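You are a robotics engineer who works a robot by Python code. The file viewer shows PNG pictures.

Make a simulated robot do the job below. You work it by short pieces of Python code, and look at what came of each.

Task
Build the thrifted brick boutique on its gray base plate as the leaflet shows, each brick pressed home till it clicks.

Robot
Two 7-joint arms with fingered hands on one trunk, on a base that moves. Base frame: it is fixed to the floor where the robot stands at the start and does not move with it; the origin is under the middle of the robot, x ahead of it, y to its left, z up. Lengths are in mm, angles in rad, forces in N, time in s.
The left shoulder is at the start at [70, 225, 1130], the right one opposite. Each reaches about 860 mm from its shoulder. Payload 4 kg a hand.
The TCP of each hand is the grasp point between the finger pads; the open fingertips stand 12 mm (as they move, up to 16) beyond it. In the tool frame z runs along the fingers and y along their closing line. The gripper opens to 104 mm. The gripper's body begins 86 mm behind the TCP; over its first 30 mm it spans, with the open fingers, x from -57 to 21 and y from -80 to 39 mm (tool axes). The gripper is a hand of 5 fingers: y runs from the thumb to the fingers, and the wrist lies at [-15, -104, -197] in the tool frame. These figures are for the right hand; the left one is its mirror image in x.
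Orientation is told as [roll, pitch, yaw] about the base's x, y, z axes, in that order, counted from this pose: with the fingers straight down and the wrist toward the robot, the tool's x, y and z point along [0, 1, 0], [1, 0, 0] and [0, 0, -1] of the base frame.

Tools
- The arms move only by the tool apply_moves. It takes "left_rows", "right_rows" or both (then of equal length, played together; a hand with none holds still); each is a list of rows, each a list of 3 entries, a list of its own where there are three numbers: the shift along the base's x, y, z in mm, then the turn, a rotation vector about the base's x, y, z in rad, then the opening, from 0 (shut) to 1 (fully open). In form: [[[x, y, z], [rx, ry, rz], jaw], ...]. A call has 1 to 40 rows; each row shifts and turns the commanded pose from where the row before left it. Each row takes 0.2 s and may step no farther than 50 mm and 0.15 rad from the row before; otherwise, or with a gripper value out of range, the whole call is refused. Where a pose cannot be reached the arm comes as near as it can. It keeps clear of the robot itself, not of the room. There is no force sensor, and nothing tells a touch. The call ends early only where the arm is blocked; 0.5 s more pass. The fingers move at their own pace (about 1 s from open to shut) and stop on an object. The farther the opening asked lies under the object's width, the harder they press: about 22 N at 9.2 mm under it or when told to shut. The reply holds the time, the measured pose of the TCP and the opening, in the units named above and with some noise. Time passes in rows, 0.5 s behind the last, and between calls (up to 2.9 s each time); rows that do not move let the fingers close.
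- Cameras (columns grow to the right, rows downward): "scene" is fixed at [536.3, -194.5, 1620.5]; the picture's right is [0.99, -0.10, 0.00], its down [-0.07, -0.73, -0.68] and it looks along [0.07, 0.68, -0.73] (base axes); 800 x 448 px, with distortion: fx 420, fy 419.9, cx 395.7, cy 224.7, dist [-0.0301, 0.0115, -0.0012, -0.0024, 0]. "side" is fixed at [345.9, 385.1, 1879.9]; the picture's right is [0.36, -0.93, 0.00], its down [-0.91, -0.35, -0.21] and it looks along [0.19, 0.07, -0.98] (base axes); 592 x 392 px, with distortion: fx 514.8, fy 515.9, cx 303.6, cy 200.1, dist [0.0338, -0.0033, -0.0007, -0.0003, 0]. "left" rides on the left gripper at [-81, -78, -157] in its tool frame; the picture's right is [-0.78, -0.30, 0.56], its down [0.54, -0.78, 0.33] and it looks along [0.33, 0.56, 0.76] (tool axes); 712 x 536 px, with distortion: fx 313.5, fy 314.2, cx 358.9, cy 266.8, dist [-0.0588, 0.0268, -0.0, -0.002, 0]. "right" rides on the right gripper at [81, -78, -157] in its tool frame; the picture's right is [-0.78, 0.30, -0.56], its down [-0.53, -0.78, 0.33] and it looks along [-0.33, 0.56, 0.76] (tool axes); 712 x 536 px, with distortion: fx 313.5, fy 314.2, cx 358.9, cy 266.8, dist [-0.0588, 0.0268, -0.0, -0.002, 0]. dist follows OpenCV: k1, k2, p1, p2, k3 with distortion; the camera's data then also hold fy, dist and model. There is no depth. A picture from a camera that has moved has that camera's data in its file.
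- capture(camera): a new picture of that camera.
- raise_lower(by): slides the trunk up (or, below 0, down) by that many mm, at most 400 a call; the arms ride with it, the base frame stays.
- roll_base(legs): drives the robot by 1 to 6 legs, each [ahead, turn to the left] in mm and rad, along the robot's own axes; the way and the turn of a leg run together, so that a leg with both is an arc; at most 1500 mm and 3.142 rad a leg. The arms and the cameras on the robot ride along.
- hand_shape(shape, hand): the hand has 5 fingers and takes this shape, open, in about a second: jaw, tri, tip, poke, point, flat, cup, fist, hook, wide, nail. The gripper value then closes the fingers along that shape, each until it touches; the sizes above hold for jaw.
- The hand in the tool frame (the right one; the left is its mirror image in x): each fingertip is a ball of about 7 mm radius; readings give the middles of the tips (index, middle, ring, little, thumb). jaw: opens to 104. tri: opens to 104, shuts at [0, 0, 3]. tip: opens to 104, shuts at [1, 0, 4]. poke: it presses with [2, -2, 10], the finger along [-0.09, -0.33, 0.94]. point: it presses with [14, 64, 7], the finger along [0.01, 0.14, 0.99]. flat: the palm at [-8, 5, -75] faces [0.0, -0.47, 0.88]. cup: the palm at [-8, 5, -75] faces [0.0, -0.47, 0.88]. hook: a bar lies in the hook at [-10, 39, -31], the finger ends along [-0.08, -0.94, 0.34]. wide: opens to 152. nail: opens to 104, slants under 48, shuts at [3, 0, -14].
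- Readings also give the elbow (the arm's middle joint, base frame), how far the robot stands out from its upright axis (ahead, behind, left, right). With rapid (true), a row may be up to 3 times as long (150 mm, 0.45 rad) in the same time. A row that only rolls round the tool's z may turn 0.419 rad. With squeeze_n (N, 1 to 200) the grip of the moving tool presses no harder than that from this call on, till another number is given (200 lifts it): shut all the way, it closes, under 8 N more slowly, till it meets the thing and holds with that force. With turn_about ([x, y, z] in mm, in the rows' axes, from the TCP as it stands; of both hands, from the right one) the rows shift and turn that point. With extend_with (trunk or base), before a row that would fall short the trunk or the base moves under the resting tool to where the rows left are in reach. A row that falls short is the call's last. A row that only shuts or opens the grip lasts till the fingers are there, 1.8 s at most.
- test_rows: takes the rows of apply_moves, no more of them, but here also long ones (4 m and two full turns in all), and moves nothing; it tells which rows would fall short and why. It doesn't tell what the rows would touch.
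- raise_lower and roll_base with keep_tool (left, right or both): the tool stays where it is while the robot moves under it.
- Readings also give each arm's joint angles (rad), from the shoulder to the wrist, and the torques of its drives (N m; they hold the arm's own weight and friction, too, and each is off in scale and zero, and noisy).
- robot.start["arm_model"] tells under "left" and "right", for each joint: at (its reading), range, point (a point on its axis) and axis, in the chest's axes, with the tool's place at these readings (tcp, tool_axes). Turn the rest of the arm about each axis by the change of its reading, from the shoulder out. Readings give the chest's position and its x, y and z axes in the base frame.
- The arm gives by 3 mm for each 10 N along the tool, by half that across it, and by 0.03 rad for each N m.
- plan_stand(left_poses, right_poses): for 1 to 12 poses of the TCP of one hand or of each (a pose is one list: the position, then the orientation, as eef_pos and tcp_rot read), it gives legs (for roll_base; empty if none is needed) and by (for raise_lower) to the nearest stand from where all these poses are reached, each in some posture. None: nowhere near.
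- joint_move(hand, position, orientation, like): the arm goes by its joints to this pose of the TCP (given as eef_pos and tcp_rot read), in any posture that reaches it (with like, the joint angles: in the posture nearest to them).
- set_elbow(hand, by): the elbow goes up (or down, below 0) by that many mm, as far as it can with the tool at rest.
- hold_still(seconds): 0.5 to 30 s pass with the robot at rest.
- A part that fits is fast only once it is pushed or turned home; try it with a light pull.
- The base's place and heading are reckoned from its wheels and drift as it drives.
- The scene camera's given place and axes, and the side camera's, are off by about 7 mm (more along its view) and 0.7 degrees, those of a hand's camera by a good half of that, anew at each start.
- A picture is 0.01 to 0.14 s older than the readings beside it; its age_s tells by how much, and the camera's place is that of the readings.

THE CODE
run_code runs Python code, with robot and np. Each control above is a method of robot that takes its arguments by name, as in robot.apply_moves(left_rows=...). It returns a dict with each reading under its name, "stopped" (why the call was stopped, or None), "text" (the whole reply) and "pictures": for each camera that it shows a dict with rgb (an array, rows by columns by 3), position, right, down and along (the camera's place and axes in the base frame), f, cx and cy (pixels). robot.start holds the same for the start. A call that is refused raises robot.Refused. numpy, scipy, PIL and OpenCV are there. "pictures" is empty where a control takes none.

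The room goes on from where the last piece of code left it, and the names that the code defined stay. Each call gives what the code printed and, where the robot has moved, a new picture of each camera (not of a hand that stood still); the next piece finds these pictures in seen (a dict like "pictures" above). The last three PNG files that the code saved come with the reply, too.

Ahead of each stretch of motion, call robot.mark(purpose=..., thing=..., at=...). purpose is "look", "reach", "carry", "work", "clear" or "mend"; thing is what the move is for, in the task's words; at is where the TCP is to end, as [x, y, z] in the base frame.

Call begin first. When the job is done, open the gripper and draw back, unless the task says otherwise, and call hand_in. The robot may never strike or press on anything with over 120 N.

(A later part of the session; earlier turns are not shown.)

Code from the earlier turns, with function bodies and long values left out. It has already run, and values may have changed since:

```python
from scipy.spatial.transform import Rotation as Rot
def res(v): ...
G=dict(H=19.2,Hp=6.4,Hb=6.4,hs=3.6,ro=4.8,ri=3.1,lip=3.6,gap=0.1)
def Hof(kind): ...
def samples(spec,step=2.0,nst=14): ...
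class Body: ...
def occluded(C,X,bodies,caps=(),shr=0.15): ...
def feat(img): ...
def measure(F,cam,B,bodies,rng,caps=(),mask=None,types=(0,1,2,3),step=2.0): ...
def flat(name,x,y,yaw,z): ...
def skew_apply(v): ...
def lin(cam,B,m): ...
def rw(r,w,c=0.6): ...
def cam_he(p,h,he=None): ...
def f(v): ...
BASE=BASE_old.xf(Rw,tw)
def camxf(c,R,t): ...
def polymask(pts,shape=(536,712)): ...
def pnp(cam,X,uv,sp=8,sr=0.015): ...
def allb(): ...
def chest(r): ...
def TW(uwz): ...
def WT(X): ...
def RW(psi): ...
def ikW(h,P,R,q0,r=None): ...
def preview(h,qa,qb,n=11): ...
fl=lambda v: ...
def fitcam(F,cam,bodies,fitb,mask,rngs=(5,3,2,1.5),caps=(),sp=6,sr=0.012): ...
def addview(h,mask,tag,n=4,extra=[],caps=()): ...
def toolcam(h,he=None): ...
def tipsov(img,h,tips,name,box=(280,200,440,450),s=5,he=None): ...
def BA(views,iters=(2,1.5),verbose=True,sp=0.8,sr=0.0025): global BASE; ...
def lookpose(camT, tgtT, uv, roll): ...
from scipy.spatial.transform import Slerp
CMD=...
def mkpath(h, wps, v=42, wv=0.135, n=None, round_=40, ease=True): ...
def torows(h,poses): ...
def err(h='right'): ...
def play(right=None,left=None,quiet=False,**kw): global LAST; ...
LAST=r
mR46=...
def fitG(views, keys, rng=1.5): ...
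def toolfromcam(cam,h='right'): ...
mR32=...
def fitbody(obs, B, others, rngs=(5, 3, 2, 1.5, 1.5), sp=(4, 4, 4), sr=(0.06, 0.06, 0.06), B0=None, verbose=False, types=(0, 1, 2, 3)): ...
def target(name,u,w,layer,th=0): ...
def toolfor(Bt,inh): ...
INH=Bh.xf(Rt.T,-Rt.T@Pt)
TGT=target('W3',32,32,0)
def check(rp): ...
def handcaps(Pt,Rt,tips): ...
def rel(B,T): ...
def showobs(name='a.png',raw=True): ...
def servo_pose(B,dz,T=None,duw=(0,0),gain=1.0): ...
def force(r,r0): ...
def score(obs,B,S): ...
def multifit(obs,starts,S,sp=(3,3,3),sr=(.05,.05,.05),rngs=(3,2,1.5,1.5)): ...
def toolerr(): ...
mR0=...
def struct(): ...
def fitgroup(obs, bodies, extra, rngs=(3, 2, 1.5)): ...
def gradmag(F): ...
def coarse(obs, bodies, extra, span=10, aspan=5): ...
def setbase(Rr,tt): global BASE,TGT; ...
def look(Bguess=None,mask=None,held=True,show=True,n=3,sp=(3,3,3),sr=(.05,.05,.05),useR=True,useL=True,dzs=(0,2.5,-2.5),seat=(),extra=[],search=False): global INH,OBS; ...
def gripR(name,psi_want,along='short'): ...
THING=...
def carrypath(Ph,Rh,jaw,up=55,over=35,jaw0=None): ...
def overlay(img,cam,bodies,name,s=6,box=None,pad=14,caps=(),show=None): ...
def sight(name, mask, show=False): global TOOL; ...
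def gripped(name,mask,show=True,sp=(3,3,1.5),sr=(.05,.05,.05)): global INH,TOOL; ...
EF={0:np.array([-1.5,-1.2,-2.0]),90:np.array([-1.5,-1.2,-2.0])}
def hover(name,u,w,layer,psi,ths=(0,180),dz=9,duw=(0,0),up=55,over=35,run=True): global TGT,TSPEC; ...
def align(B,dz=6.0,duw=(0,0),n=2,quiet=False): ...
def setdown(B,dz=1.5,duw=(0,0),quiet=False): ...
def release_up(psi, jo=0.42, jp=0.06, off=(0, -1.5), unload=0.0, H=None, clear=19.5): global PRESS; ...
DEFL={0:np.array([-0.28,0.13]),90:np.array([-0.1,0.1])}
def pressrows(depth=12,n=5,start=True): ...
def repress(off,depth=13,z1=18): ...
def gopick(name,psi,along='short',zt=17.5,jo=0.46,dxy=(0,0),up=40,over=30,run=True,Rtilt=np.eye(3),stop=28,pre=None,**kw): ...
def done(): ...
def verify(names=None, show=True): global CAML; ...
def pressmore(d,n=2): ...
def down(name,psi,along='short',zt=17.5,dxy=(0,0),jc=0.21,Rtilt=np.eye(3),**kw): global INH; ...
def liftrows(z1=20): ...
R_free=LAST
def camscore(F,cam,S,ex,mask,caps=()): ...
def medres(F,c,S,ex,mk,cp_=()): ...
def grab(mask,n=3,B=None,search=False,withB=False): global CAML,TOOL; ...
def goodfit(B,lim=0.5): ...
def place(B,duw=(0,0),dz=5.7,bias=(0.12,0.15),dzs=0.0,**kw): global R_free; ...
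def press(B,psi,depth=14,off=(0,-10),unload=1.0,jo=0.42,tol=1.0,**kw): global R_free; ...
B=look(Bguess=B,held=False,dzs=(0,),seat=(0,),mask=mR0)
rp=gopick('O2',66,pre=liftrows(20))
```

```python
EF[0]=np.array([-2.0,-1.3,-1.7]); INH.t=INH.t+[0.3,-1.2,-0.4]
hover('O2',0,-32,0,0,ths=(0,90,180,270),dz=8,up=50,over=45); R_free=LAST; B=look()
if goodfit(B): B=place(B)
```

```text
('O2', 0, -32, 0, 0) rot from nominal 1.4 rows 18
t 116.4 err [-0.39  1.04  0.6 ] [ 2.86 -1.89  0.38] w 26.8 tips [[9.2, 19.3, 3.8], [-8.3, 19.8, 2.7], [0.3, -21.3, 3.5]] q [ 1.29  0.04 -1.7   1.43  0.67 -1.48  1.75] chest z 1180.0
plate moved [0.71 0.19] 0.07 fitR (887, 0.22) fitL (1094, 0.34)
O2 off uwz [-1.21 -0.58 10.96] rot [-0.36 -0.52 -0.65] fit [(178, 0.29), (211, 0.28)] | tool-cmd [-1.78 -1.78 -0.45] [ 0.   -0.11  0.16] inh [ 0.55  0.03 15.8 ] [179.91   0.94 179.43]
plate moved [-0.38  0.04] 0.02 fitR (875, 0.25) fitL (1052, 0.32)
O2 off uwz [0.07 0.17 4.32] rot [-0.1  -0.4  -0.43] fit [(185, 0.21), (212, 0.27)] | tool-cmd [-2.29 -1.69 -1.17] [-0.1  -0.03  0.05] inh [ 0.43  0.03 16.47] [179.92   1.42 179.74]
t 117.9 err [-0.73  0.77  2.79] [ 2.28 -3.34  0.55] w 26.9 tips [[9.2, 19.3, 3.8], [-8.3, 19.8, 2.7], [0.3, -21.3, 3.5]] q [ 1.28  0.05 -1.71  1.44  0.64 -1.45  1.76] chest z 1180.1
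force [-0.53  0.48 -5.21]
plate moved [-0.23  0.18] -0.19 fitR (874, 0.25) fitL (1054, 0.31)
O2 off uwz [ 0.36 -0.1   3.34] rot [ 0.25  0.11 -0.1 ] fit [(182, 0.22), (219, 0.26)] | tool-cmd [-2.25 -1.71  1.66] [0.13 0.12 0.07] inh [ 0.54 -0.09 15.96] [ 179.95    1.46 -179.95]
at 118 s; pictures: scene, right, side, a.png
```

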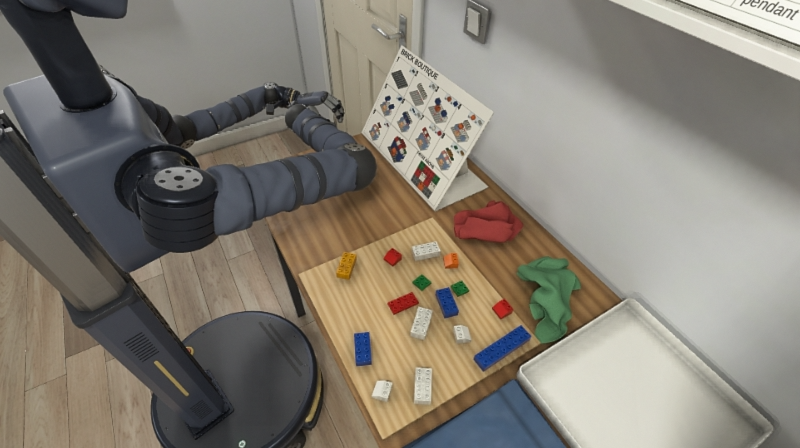

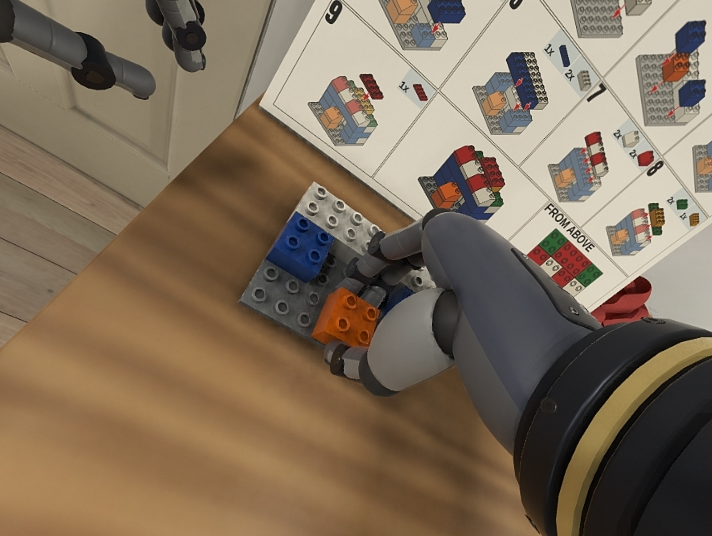

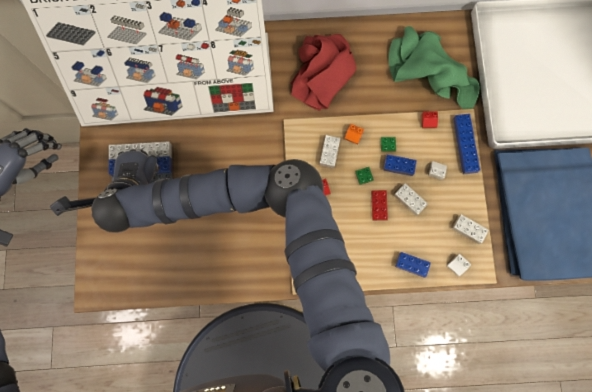

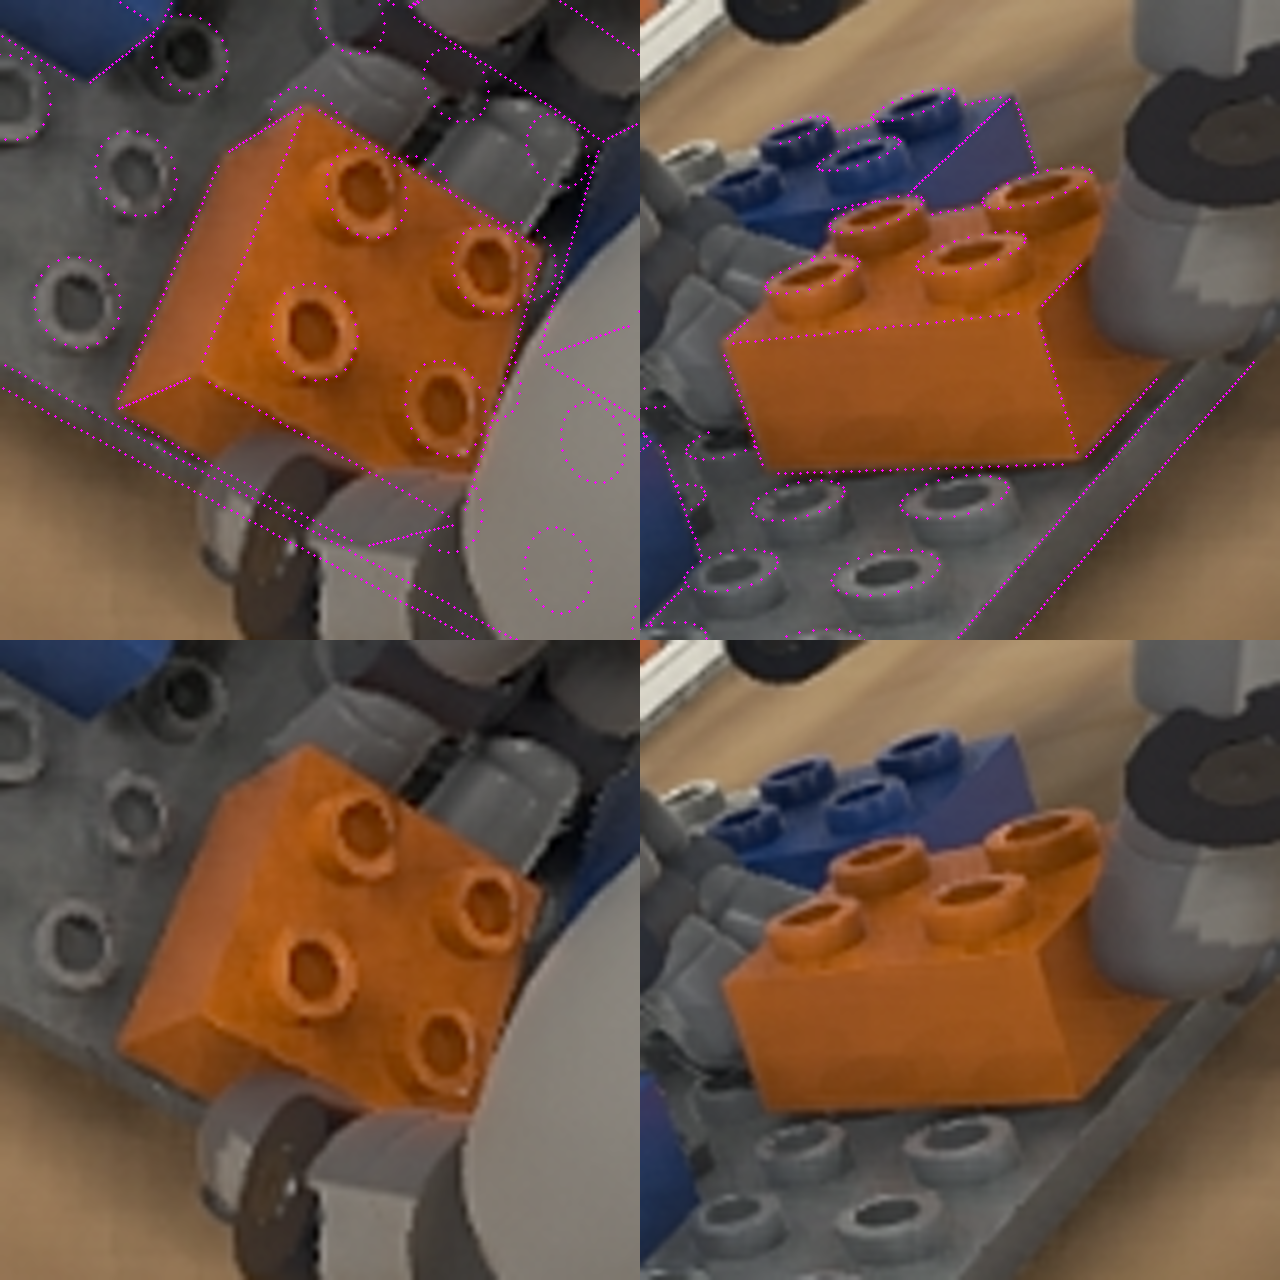

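```python
DEFL[0]=np.array([-0.3,0.1])
B=press(B,0,16,unload=3.0,jo=0.39)
```

```text
plate moved [ 0.51 -0.24] 0.01 fitR (974, 0.21) fitL (1229, 0.31)
O2 off uwz [ 0.42 -0.01  3.44] rot [-0.02  0.21  0.13] fit [(102, 0.27), (215, 0.25)] | tool-cmd [-1.45 -1.78 -2.12] [0.06 0.06 0.36]
t 122.1 err [ 0.2   5.45 12.21] [ 18.94 -16.44  10.54] w 7.8 tips [[7.9, 8.9, 3.2], [-8.6, 9.1, 1.7], [0.0, -11.4, 3.3]] q [ 1.3   0.05 -1.71  1.49  0.64 -1.5   1.77] chest z 1179.5
force [  3.88  -4.26 -22.58]
plate moved [-1.52  0.3 ] 0.05 fitR (942, 0.23) fitL (1174, 0.31)
O2 off uwz [ 0.43 -0.11  0.41] rot [-0.75  0.6   0.12] fit [(83, 0.21), (143, 0.22)] | tool-cmd [-7.02  0.62 11.53] [1.28 0.62 0.46]
tool-top [0.38 0.11 8.23]
at 122 s; pictures: scene, right, side, a.png
```

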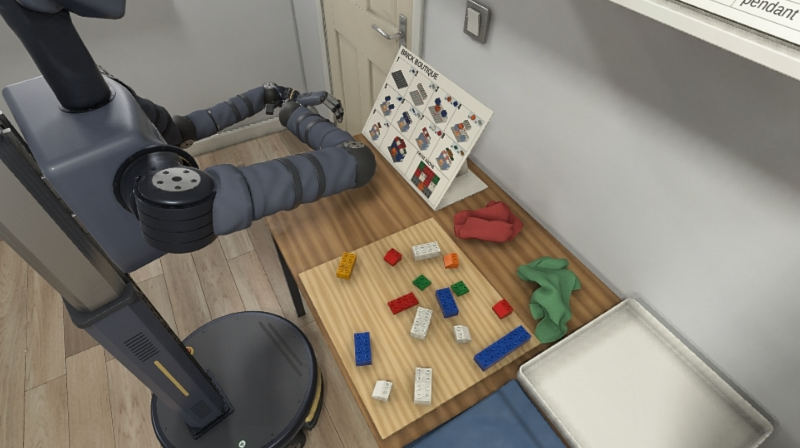

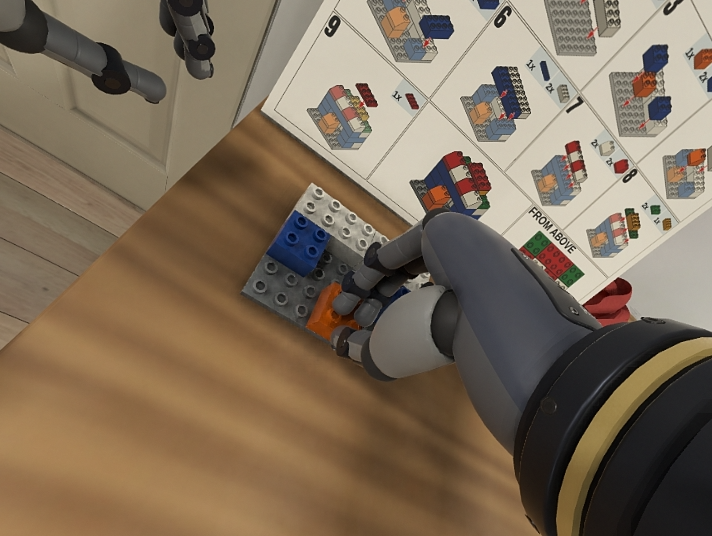

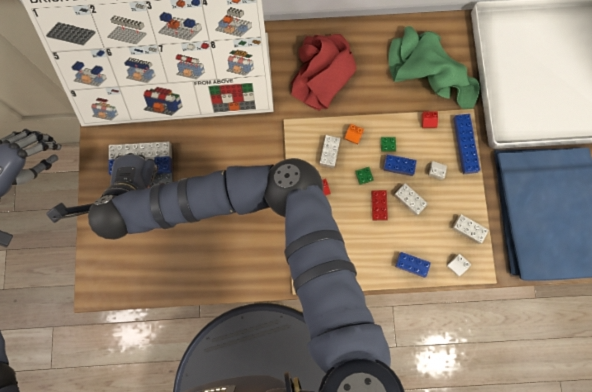

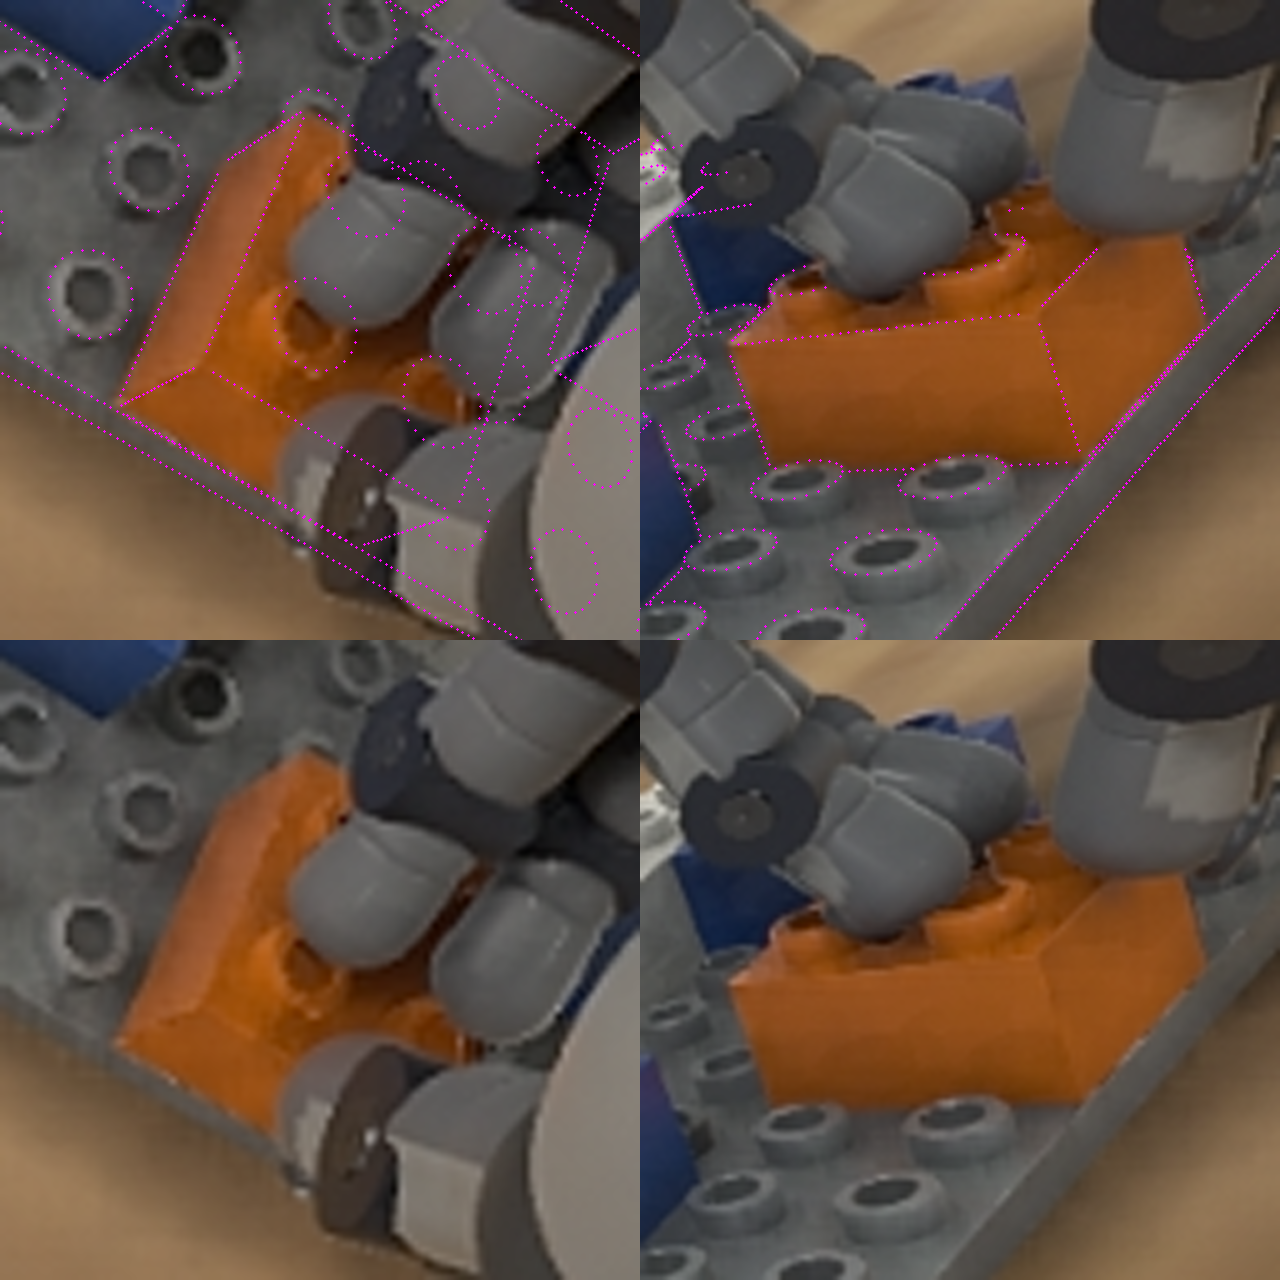

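```python
done()
rp=gopick('W2',73,pre=liftrows(20))
if rp:
    verify(); sight('W2',mR46)
    if down('W2',73,jc=0.21): gripped('W2',mR32)
```

```text
W2 psi 74.4 rows 20 at [408.46   6.49 853.19]
t 126.4 err [-0.03  0.63 -1.49] [ 1.3   4.28 -3.25] w 45.8 tips [[8.6, 31.2, 3.8], [-9.2, 30.9, 4.1], [-0.3, -31.1, 3.1]] q [ 1.36  1.23 -1.71  1.62  2.04 -0.79 -0.98] chest z 1182.0
verify O2 dz 0.22 tilt [0.26 0.21] [(257, 0.27)] plate moved [0.93 1.11] -0.31
W2 shift [-0.06  0.02  0.  ] 0.17 [(380, 0.2)] tool-cmd [0.13 1.29 0.81]
t 128.6 err [-1.5  -0.22 -0.5 ] [0.46 3.13 4.73] w 27.6 tips [[8.5, 20.8, 4.2], [-9.0, 20.8, 3.1], [0.8, -20.0, 2.3]] q [ 1.29  1.2  -1.7   1.58  2.06 -0.75 -1.04] chest z 1182.0
gripped W2 t=[-1.03  1.95 15.69] rpy=[ 179.76    2.51 -177.88] [(262, 0.17)] lift 0.68 tilt [ 0.01 -2.25]
at 129 s; pictures: scene, right, side, v.png, a.png
```

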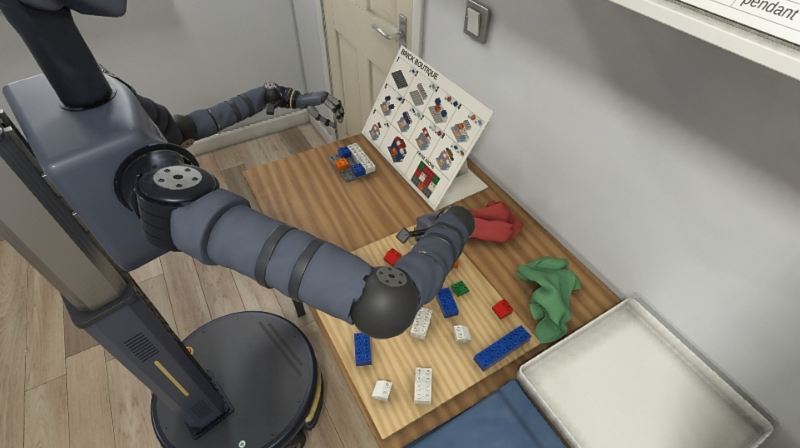

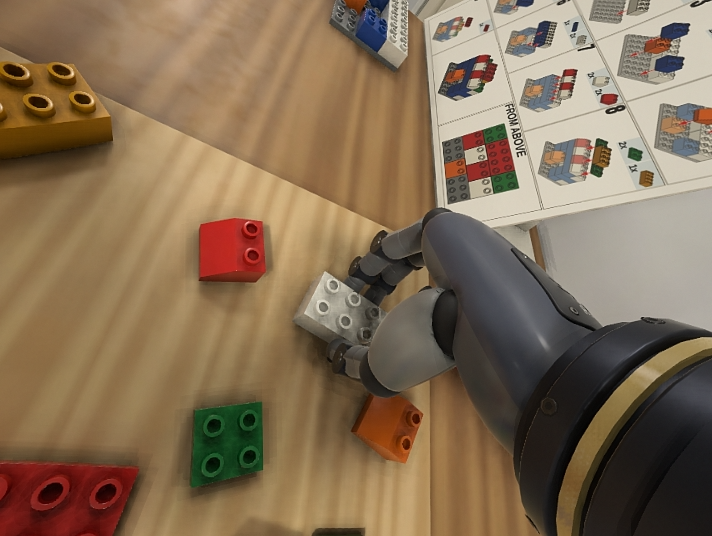

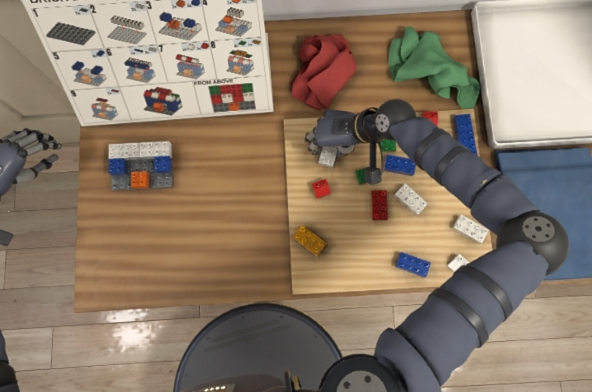

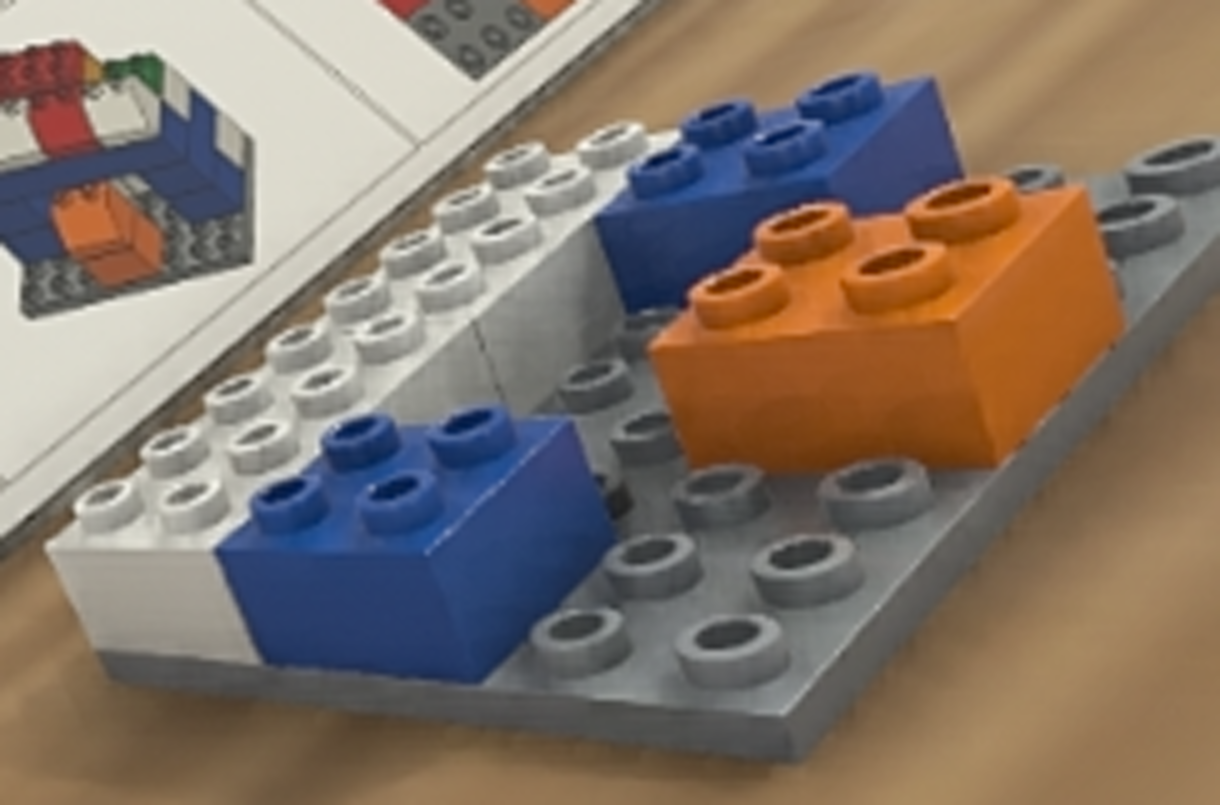

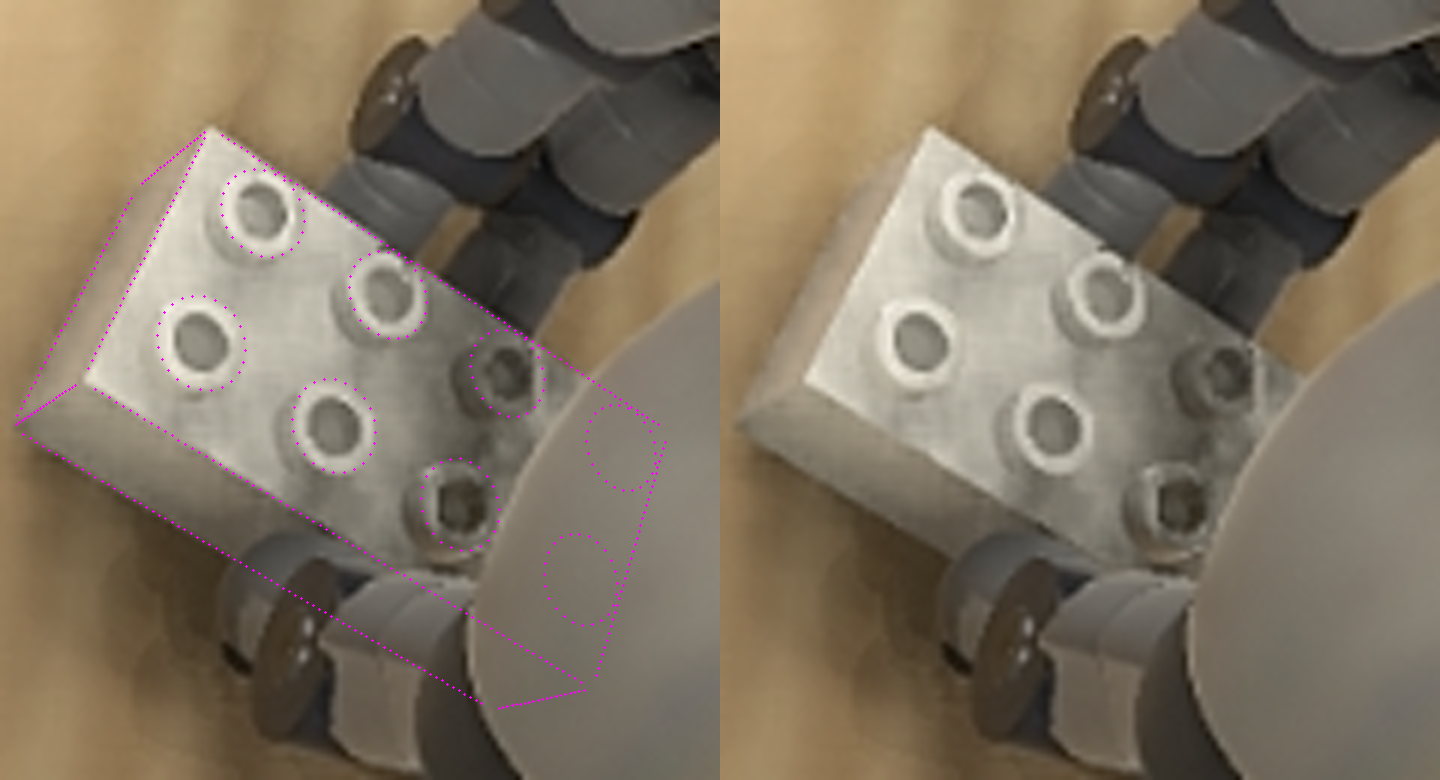

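```python
INH.t=INH.t+[0.3,-1.0,0]
hover('W2',0,32,1,0,dz=8.5,up=55,over=35); R_free=LAST; B=look()
if goodfit(B): B=place(B)
```

```text
('W2', 0, 32, 1, 0) rot from nominal 3.3 rows 15
t 132.0 err [-0.29  1.66 -0.3 ] [2.68 2.35 0.96] w 27.3 tips [[8.6, 20.8, 3.6], [-7.8, 20.6, 4.0], [-1.4, -20.8, 2.2]] q [ 1.37  0.06 -1.71  1.28  0.75 -1.28  1.61] chest z 1180.3
plate moved [0.37 0.01] -0.02 fitR (1564, 0.3) fitL (1353, 0.34)
W2 off uwz [-0.75 -1.37  9.47] rot [0.24 1.76 3.1 ] fit [(258, 0.27), (279, 0.37)] | tool-cmd [-1.74 -2.09 -2.12] [-0.13  0.15  0.04] inh [-0.07  0.44 14.34] [-179.97    0.9   179.08]
plate moved [-0.09 -0.02] 0.01 fitR (1546, 0.29) fitL (1295, 0.33)
W2 off uwz [1.47 0.77 5.39] rot [-0.11 -1.04 -0.87] fit [(254, 0.26), (293, 0.29)] | tool-cmd [-1.1  -1.7  -2.12] [-0.02 -0.03  0.27] inh [-0.64  0.64 14.64] [ 179.85    1.75 -179.82]
t 134.0 err [-0.13  1.57  2.24] [ 4.4   2.18 -0.25] w 27.8 tips [[7.8, 20.8, 4.8], [-9.3, 20.9, 2.6], [-1.2, -19.9, 2.5]] q [ 1.35  0.04 -1.71  1.24  0.74 -1.31  1.62] chest z 1180.8
force [-1.2  -0.17 -4.43]
plate moved [-1.12  0.19] 0.04 fitR (1536, 0.31) fitL (1279, 0.33)
W2 off uwz [0.12 0.11 3.43] rot [-0.09 -0.2  -0.  ] fit [(251, 0.28), (291, 0.38)] | tool-cmd [-2.3  -1.55  0.64] [-0.1   0.12  0.1 ] inh [-0.71  0.66 13.96] [179.83   2.1  179.97]
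at 134 s; pictures: scene, right, side, a.png
```

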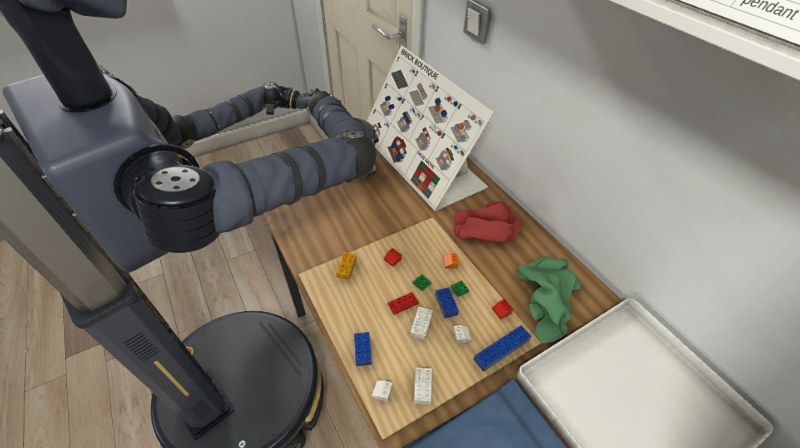

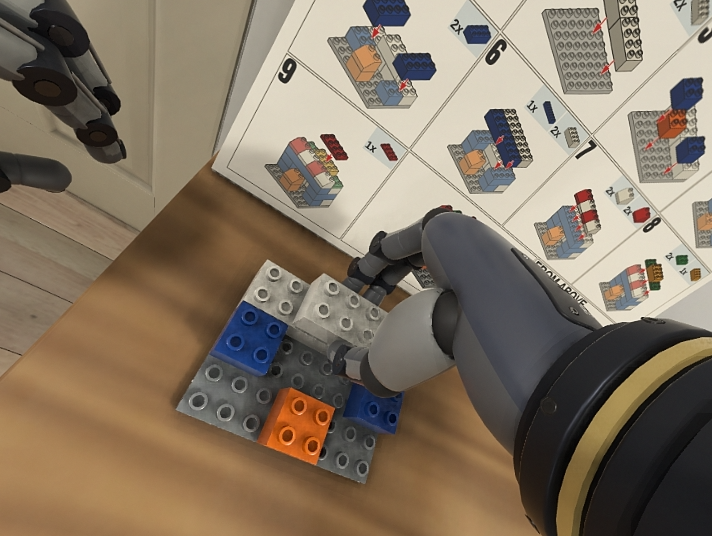

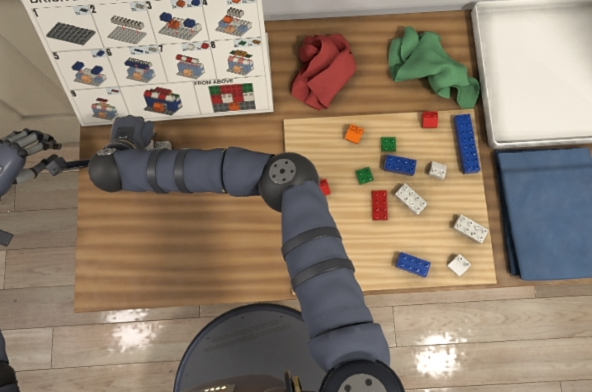

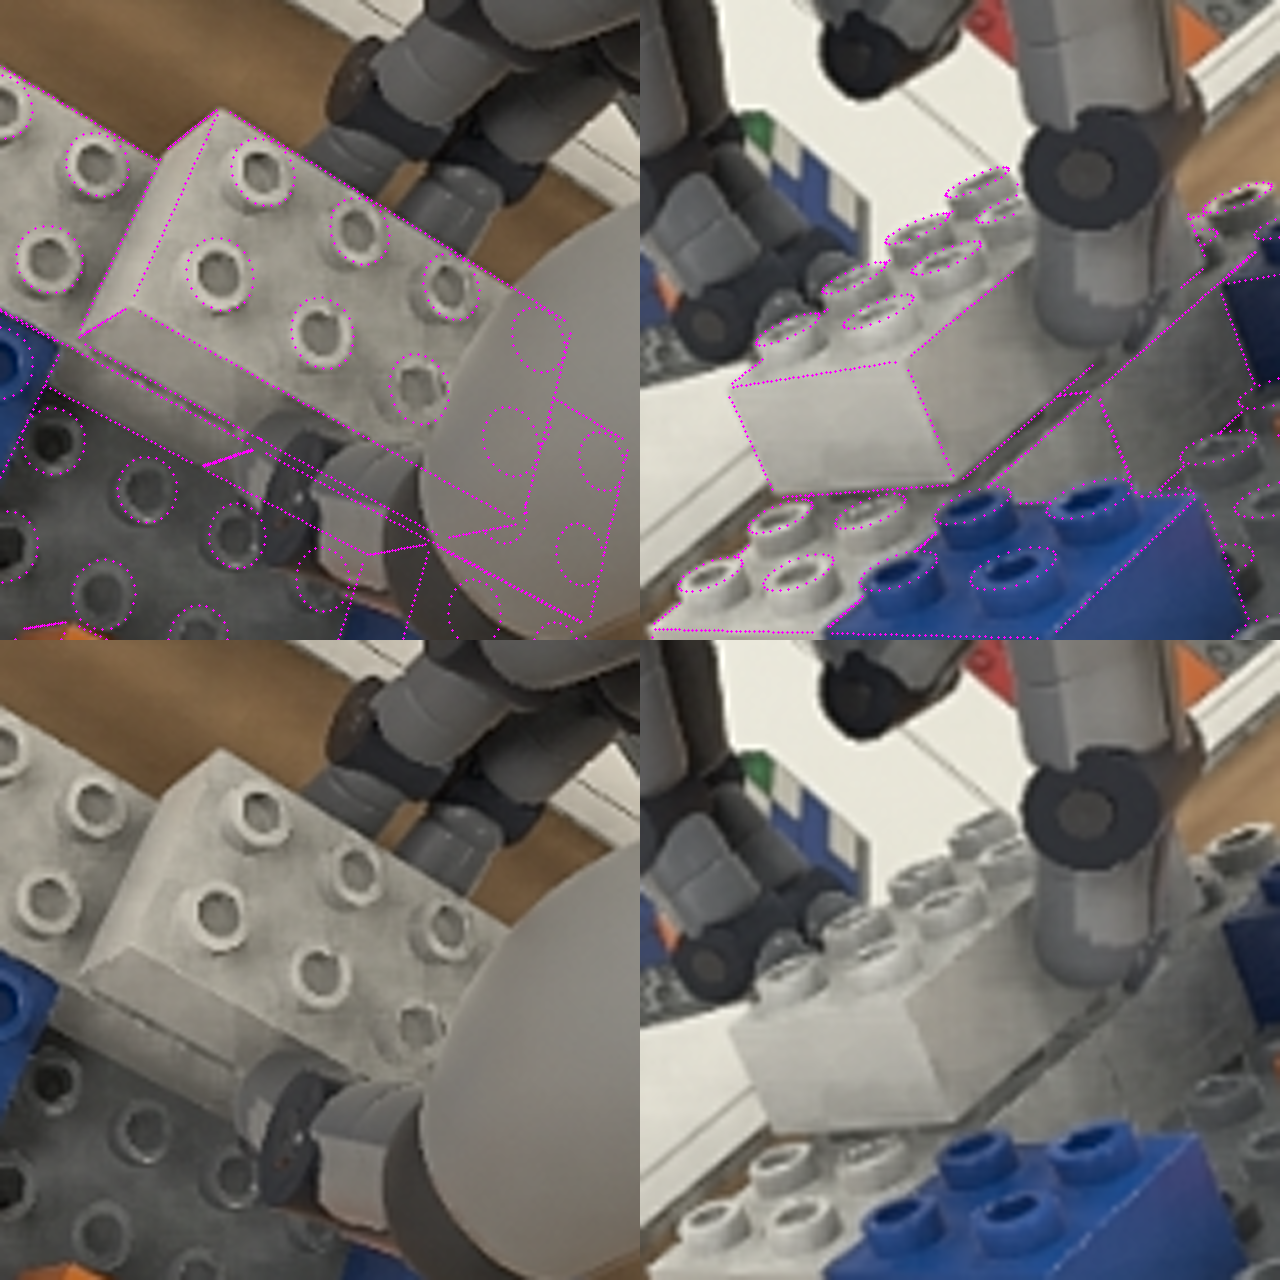

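```python
B=press(B,0,21,unload=2.5,jo=0.40)
```

```text
plate moved [ 0.9 -0. ] -0.04 fitR (1676, 0.29) fitL (1289, 0.34)
W2 off uwz [0.19 0.22 3.56] rot [-0.55 -0.22  0.15] fit [(201, 0.22), (317, 0.33)] | tool-cmd [-1.44 -1.42 -2.35] [0.11 0.08 0.  ]
t 138.2 err [ 0.6   7.07 17.01] [ 27.25 -20.33   6.56] w 9.3 tips [[8.1, 8.7, 2.2], [-8.8, 9.0, 2.0], [0.1, -10.9, 2.9]] q [ 1.38  0.04 -1.72  1.3   0.73 -1.35  1.65] chest z 1180.0
force [  7.12  -4.74 -29.55]
plate moved [-1.44  0.87] 0.05 fitR (1606, 0.29) fitL (1291, 0.31)
W2 off uwz [0.24 0.2  0.29] rot [ 0.46  0.11 -0.01] fit [(189, 0.27), (220, 0.36)] | tool-cmd [-8.67  1.68 15.91] [1.73 0.81 0.4 ]
tool-top [0.23 0.68 7.61]
at 138 s; pictures: scene, right, side, a.png
```

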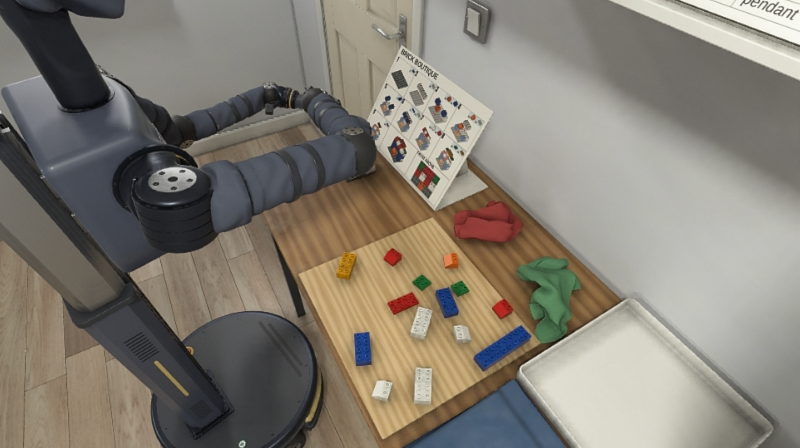

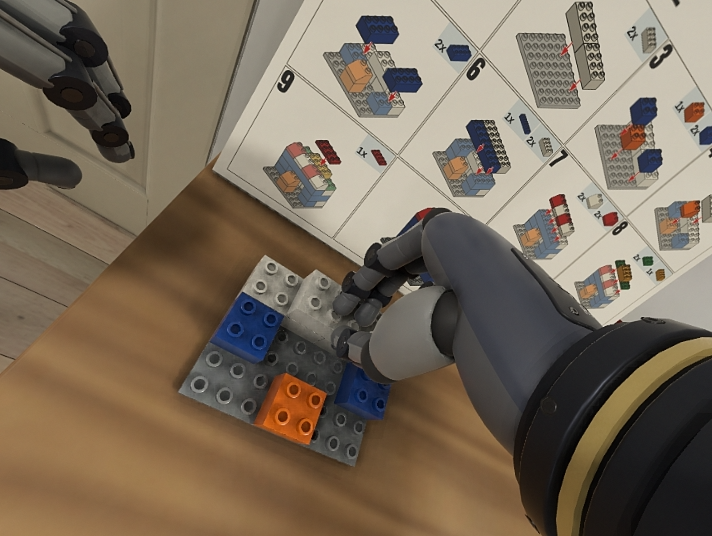

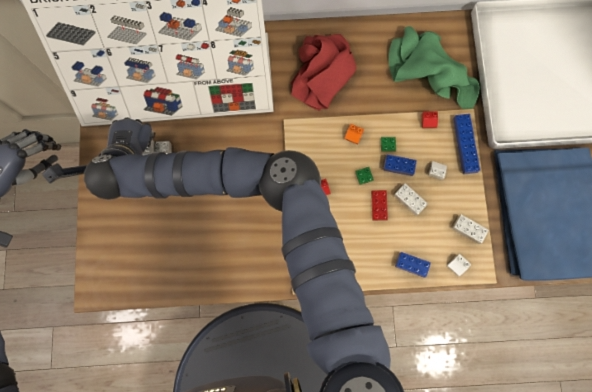

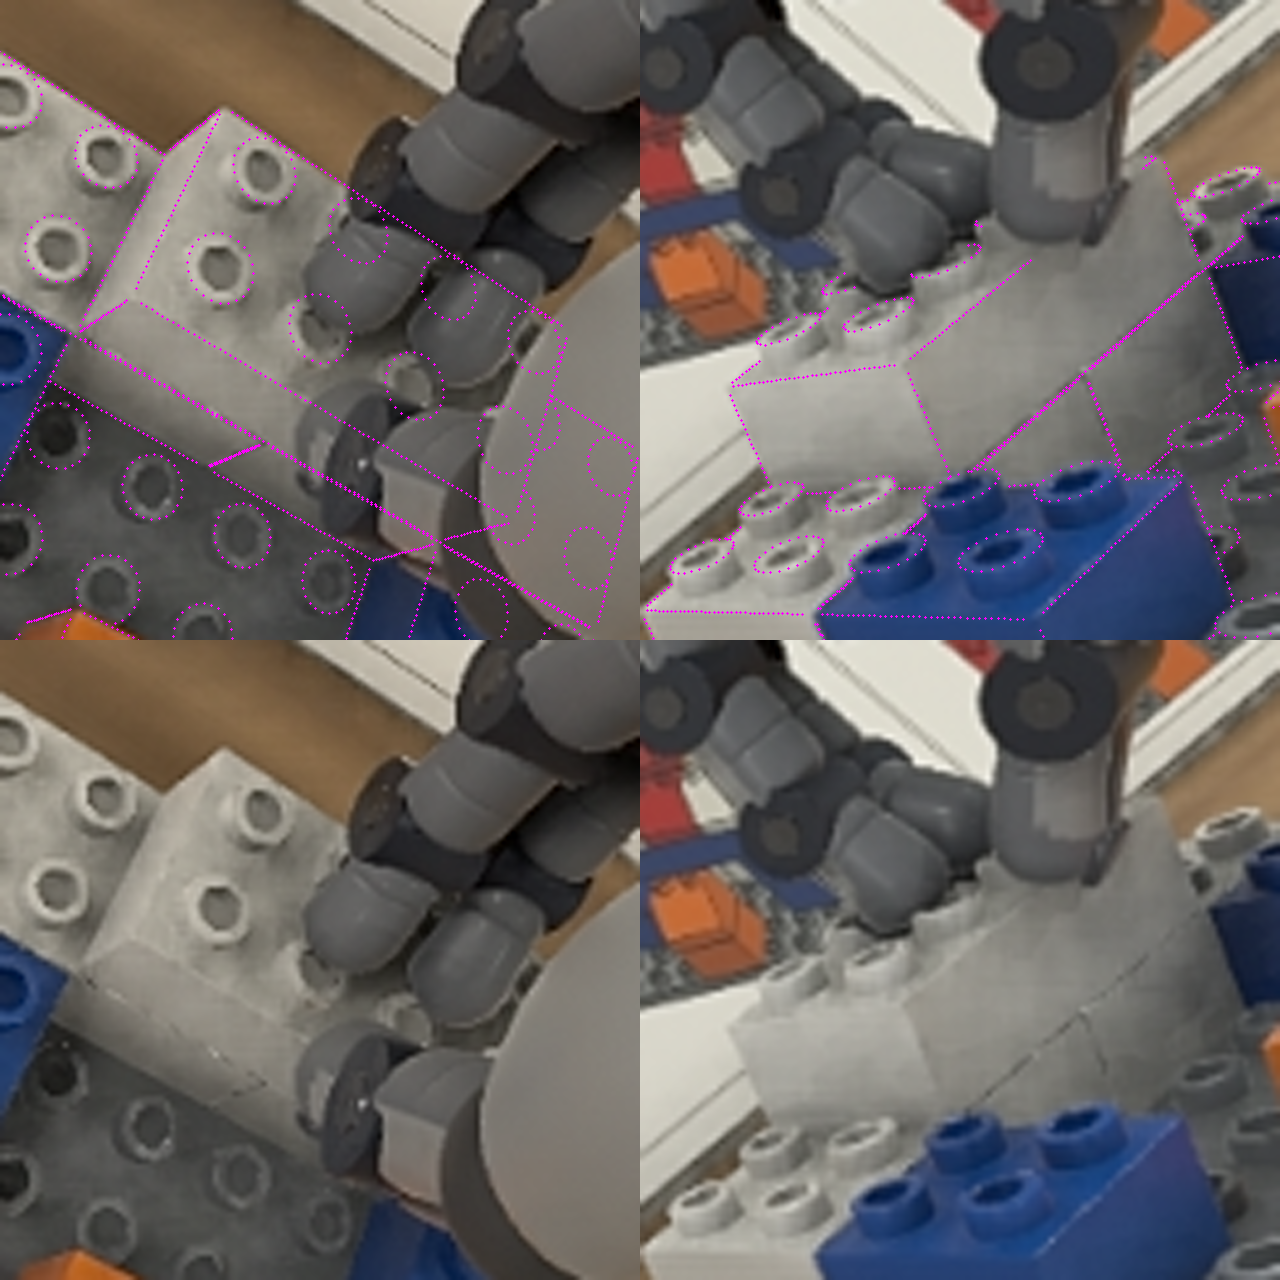

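```python
done()
def rx(a): return Rot.from_rotvec([np.radians(a),0,0]).as_matrix()
def release_up(psi,jo=0.42,jp=0.06,off=(0,-10),unload=0.0,H=None,clear=19.5,Rp=None):
    global PRESS
    P,R,j=CMD['right']; Rp=RW(psi) if Rp is None else Rp; H=Hof(TGT.spec[2]) if H is None else H
    top=TGT.t+[0,0,H+G['hs']]+RW(psi)@[off[0],off[1],0]; Pb=top+[0,0,clear]-BASE.R@EF[psi]; Pa=P+[0,0,unload]
    PRESS=dict(top=top,R=Rp,psi=psi,jp=jp,Pb=Pb)
    mid=np.r_[Pa[:2],Pb[2]-3] if Pb[2]-3>Pa[2] else Pa; sl=Slerp([0,1],Rot.from_matrix([R,Rp]))
    return [(Pa,R,jo),(Pa,R,jo),((Pa+mid)/2,R,jo),(mid,sl(0.3).as_matrix(),jo),(Pb,sl(0.8).as_matrix(),(jo+jp)/2),(Pb,Rp,jp)]
TL=rx(-8)
rp=gopick('OS',-28,zt=13.0,jo=0.43,Rtilt=TL,pre=liftrows(20),stop=26)
if rp: verify(); sight('OS',mR46,True)
```

```text
OS psi -27.6 rows 21 at [464.18  43.35 846.69]
t 142.7 err [-0.14 -0.56 -0.79] [2.12 3.54 8.46] w 44.5 tips [[8.9, 29.3, 4.0], [-9.2, 28.8, 3.8], [0.8, -30.2, 3.7]] q [ 1.39  1.17 -1.84  1.95  0.5  -1.27  1.81] chest z 1178.8
verify W2 dz 0.18 tilt [0.17 0.42] [(401, 0.22)] plate moved [0.92 1.02] -0.08
OS shift [ 0.11 -0.04 -0.  ] 0.78 [(198, 0.17)] tool-cmd [0.23 1.52 0.84]
at 143 s; pictures: scene, right, side, v.png, a.png
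```

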